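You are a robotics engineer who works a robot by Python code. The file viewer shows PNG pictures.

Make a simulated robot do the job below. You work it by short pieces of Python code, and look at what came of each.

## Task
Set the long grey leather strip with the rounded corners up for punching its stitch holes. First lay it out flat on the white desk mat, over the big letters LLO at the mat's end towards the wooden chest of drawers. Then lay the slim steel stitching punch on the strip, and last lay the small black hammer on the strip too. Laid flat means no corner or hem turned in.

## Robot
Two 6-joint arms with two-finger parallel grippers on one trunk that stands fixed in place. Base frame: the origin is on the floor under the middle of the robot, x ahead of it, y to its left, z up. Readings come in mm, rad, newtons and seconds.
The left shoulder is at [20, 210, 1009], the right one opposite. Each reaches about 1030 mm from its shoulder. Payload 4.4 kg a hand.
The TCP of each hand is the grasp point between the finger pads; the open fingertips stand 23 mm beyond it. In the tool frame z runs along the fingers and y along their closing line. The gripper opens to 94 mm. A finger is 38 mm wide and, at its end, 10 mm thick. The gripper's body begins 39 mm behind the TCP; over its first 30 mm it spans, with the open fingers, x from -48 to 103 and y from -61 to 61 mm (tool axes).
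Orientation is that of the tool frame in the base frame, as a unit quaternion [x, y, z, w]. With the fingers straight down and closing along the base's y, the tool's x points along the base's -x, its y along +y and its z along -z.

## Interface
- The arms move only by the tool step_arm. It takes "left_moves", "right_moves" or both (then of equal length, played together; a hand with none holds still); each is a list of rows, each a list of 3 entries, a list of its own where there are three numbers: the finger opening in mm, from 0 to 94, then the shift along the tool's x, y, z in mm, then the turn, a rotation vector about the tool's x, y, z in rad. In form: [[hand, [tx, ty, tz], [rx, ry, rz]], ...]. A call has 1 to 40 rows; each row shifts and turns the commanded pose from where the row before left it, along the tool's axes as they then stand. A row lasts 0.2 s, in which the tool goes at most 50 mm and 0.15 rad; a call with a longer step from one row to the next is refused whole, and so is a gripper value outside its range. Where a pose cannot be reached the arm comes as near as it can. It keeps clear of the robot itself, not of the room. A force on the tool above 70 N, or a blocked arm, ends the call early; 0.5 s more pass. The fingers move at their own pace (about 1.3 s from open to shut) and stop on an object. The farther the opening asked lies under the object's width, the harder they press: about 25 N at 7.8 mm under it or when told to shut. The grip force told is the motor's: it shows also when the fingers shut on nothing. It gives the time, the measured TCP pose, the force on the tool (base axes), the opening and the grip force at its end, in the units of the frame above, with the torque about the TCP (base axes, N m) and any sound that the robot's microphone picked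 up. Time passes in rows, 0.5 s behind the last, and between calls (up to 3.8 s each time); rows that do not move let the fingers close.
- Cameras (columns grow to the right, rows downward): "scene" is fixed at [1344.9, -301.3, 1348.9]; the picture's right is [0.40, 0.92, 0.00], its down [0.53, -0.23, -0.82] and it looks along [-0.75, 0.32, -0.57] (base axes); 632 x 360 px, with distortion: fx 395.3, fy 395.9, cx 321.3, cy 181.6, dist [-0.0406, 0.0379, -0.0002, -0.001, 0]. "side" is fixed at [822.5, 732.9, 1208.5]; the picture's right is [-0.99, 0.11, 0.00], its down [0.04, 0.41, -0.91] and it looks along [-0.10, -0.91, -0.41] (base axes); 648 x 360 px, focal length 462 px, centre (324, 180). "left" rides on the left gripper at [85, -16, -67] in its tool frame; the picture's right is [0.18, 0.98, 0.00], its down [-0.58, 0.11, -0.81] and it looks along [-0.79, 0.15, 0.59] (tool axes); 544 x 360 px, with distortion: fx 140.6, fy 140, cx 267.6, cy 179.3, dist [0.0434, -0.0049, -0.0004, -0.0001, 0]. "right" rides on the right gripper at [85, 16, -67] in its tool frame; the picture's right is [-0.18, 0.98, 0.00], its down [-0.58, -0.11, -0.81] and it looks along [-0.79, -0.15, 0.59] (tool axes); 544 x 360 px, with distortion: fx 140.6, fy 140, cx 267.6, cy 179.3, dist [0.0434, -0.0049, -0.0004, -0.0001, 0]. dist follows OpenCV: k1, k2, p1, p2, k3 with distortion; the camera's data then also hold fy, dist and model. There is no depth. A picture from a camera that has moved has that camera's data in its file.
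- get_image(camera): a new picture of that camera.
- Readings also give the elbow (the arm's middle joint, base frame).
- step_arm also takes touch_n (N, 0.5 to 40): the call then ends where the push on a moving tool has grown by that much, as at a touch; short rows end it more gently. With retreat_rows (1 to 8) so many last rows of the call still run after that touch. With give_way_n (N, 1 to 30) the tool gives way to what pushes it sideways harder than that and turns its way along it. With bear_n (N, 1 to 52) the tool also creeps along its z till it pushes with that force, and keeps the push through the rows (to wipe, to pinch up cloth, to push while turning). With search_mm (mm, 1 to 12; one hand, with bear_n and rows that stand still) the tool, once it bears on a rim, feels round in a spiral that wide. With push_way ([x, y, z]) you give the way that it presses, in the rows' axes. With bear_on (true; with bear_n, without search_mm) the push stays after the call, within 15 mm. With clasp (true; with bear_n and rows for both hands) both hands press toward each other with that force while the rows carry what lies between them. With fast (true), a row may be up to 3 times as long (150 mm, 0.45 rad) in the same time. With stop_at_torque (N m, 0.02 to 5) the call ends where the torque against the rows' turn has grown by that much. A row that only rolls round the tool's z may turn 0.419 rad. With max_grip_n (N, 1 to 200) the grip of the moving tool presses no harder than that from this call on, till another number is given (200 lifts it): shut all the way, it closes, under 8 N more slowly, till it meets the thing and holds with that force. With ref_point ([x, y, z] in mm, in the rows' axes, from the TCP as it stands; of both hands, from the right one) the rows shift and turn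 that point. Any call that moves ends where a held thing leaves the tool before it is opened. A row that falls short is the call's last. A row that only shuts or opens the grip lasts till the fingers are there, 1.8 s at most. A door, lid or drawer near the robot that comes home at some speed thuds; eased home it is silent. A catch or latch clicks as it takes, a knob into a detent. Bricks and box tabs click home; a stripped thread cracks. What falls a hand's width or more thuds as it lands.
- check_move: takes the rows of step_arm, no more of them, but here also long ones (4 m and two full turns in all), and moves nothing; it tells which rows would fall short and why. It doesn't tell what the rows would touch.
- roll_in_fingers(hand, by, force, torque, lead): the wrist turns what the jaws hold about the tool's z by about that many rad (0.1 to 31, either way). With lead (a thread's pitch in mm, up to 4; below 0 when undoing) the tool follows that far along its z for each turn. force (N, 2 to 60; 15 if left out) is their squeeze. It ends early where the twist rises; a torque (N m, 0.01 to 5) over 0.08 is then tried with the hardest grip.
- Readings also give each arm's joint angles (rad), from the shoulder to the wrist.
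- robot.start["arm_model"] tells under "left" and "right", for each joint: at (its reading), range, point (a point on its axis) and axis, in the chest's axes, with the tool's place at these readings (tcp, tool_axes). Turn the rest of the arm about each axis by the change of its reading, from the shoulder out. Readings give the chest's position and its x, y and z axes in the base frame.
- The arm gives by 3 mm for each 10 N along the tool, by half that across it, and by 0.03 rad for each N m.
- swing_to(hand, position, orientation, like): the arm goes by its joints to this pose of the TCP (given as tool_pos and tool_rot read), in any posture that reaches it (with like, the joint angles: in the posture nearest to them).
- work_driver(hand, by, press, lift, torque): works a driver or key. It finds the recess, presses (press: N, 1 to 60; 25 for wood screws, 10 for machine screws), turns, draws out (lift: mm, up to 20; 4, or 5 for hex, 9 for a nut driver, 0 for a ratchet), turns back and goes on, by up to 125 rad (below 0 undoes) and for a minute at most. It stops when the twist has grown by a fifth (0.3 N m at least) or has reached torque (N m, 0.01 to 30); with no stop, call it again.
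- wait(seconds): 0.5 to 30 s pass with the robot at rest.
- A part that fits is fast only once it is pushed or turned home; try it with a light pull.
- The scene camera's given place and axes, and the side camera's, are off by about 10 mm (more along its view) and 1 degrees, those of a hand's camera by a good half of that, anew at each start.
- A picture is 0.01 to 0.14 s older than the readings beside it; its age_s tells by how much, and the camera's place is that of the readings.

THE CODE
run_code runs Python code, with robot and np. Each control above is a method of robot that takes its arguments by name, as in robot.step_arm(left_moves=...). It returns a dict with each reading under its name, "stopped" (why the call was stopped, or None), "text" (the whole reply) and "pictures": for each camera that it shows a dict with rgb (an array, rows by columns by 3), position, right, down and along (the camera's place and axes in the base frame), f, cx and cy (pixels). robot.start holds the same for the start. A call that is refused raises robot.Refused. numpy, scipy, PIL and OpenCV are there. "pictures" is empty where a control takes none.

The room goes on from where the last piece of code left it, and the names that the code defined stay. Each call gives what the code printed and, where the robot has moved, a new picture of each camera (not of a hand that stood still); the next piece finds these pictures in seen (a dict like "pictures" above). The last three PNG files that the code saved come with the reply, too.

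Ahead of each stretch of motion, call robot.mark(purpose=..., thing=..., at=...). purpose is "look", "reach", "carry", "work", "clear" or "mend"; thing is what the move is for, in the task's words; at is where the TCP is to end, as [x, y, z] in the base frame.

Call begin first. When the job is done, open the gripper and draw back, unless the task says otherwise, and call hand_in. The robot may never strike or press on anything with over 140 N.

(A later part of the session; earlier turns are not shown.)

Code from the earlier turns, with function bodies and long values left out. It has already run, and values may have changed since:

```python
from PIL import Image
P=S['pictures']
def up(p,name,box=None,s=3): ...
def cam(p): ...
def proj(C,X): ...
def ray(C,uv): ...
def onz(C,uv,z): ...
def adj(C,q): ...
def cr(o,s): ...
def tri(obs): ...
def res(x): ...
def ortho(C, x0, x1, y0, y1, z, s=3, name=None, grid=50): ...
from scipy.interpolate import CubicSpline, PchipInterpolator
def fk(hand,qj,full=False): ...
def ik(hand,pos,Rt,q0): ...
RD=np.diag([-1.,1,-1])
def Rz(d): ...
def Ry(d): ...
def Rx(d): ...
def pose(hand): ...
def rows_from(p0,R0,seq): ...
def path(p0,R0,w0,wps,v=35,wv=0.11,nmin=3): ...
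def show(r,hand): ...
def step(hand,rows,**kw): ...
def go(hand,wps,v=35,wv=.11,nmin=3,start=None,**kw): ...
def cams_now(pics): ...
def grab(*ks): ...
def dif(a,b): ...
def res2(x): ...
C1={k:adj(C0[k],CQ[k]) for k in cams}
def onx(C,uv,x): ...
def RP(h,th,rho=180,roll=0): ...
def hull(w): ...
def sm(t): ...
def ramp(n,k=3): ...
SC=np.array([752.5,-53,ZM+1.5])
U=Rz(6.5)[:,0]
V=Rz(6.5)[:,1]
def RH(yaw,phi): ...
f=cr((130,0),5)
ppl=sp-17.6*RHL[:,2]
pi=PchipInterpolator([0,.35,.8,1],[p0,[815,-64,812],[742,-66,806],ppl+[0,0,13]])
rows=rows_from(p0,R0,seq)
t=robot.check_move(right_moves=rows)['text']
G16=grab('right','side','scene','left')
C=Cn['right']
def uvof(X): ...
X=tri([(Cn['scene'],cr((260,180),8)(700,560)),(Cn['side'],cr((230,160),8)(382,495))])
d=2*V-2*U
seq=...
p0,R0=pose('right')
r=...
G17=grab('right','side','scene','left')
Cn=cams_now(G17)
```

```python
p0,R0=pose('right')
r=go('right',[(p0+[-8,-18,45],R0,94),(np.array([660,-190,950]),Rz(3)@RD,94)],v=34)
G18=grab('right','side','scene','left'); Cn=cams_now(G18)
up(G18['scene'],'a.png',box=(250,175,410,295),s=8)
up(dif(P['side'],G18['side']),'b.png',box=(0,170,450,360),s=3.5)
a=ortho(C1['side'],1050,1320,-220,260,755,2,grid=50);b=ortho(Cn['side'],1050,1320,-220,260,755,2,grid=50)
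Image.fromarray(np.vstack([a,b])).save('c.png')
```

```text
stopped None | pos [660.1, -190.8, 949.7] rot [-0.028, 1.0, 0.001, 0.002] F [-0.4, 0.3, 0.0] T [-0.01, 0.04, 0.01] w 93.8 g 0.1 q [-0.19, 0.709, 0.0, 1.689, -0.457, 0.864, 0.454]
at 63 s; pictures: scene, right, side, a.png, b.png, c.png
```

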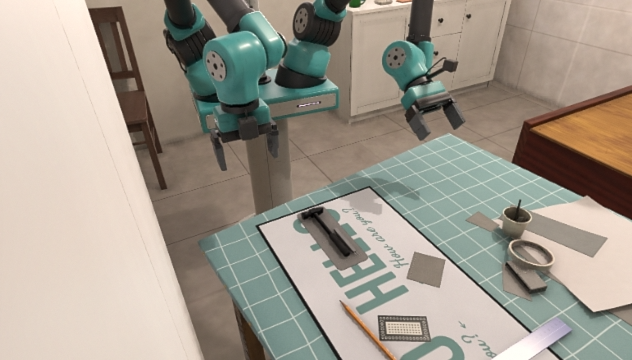

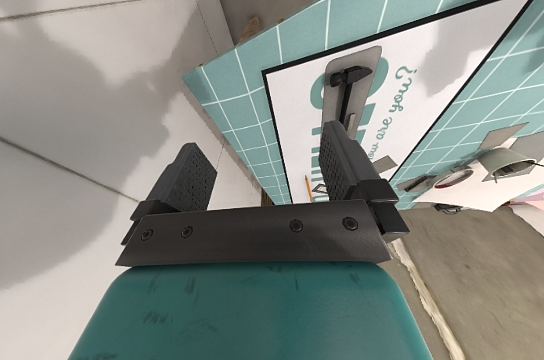

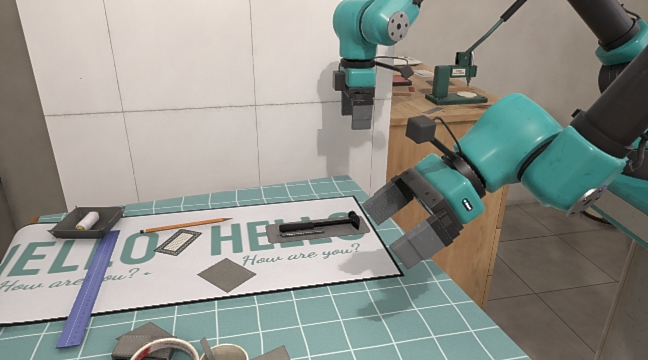

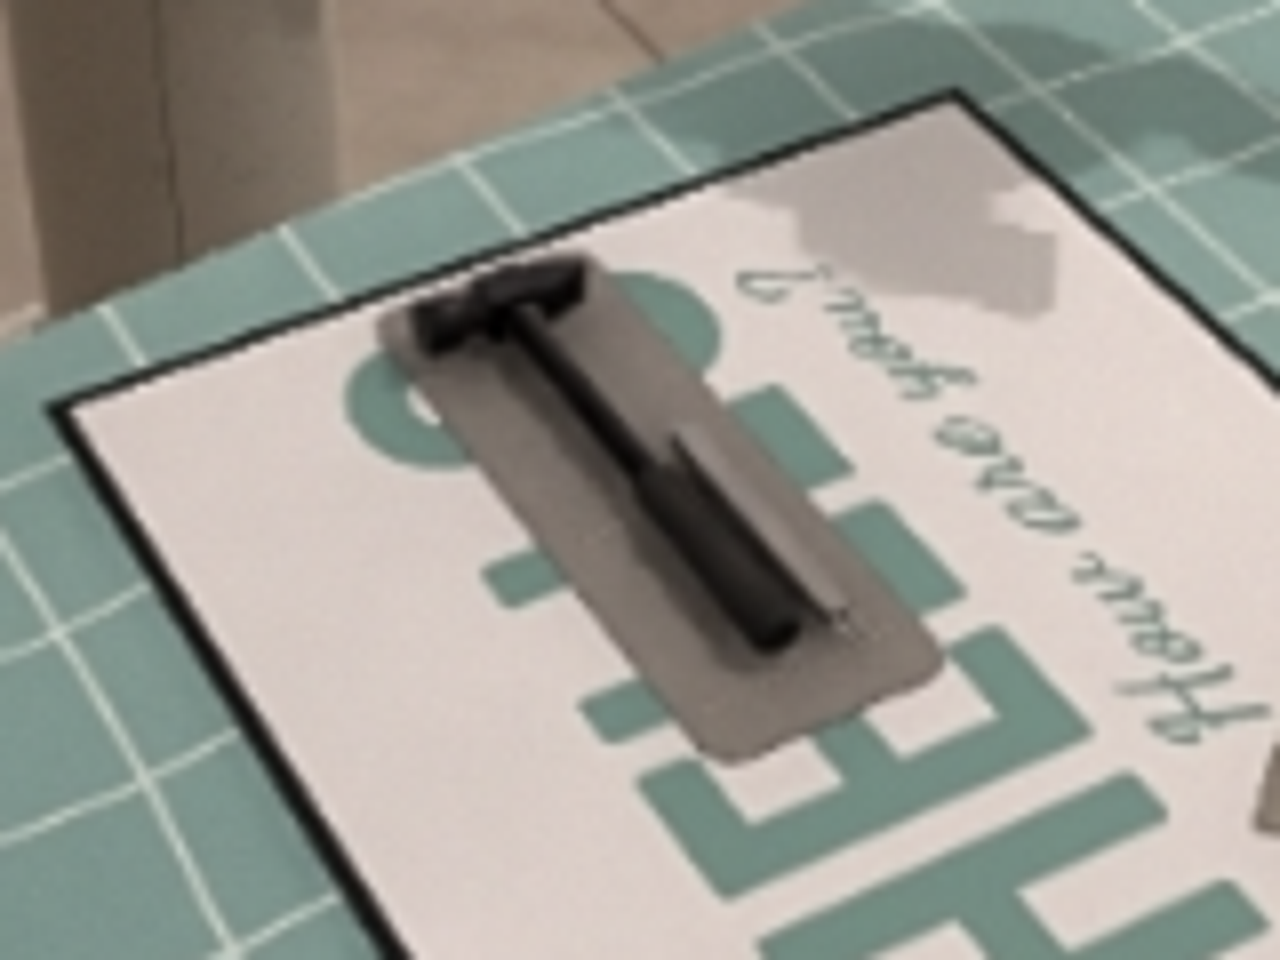

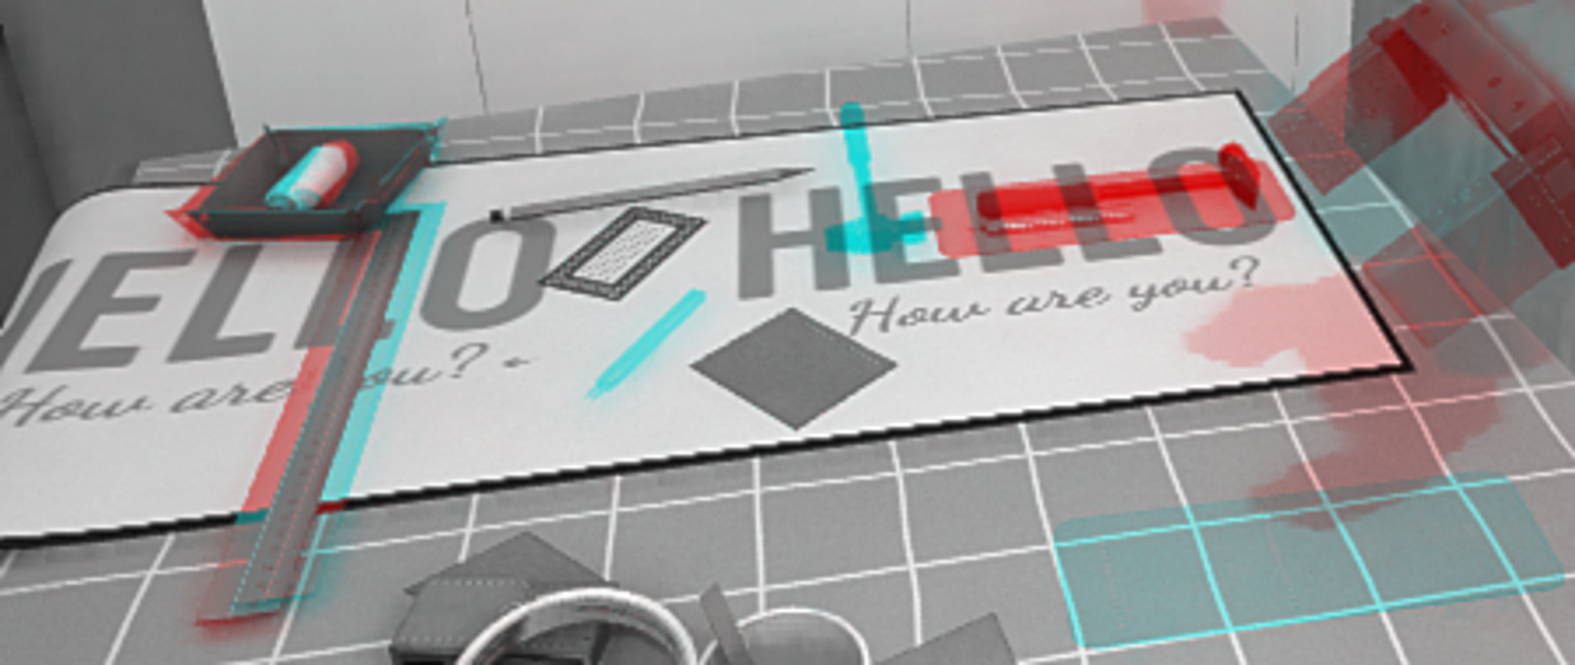

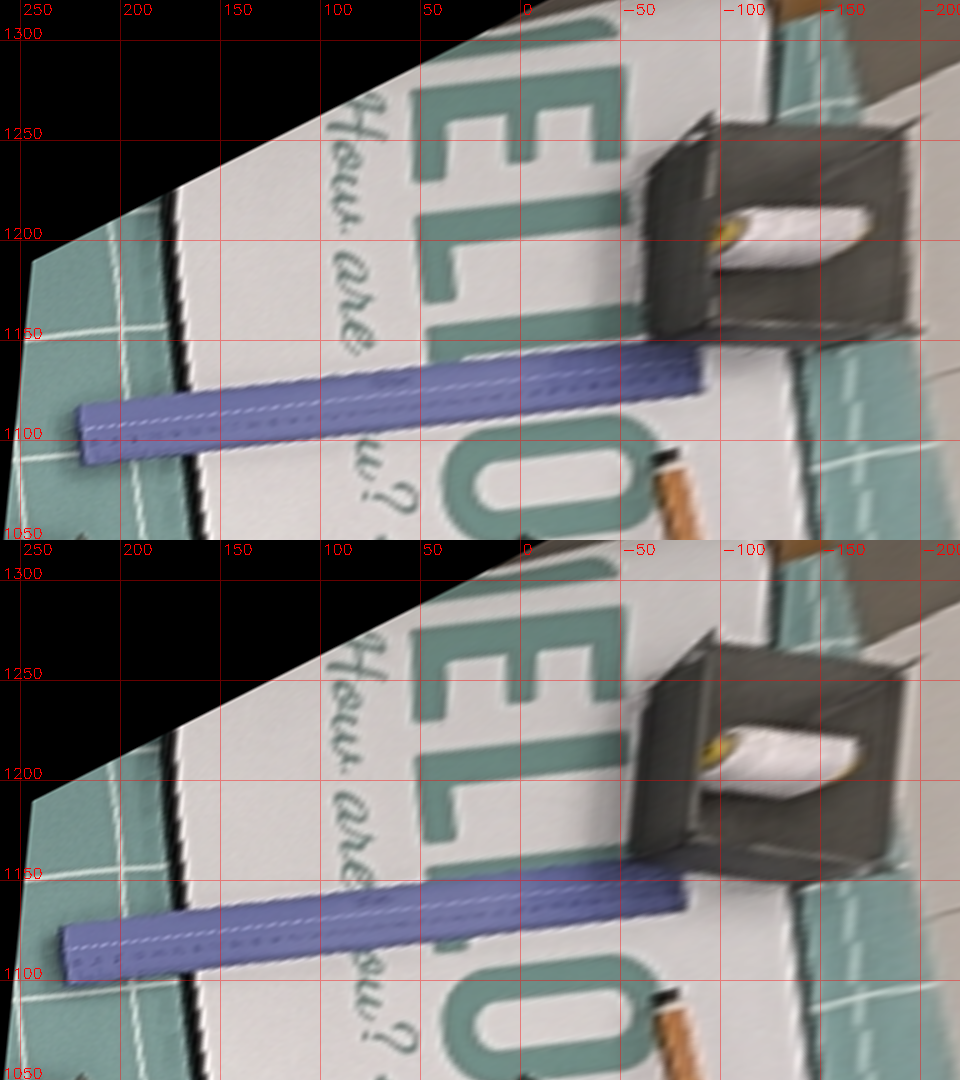

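Request:
hand_in()

```text
Handed in.
```

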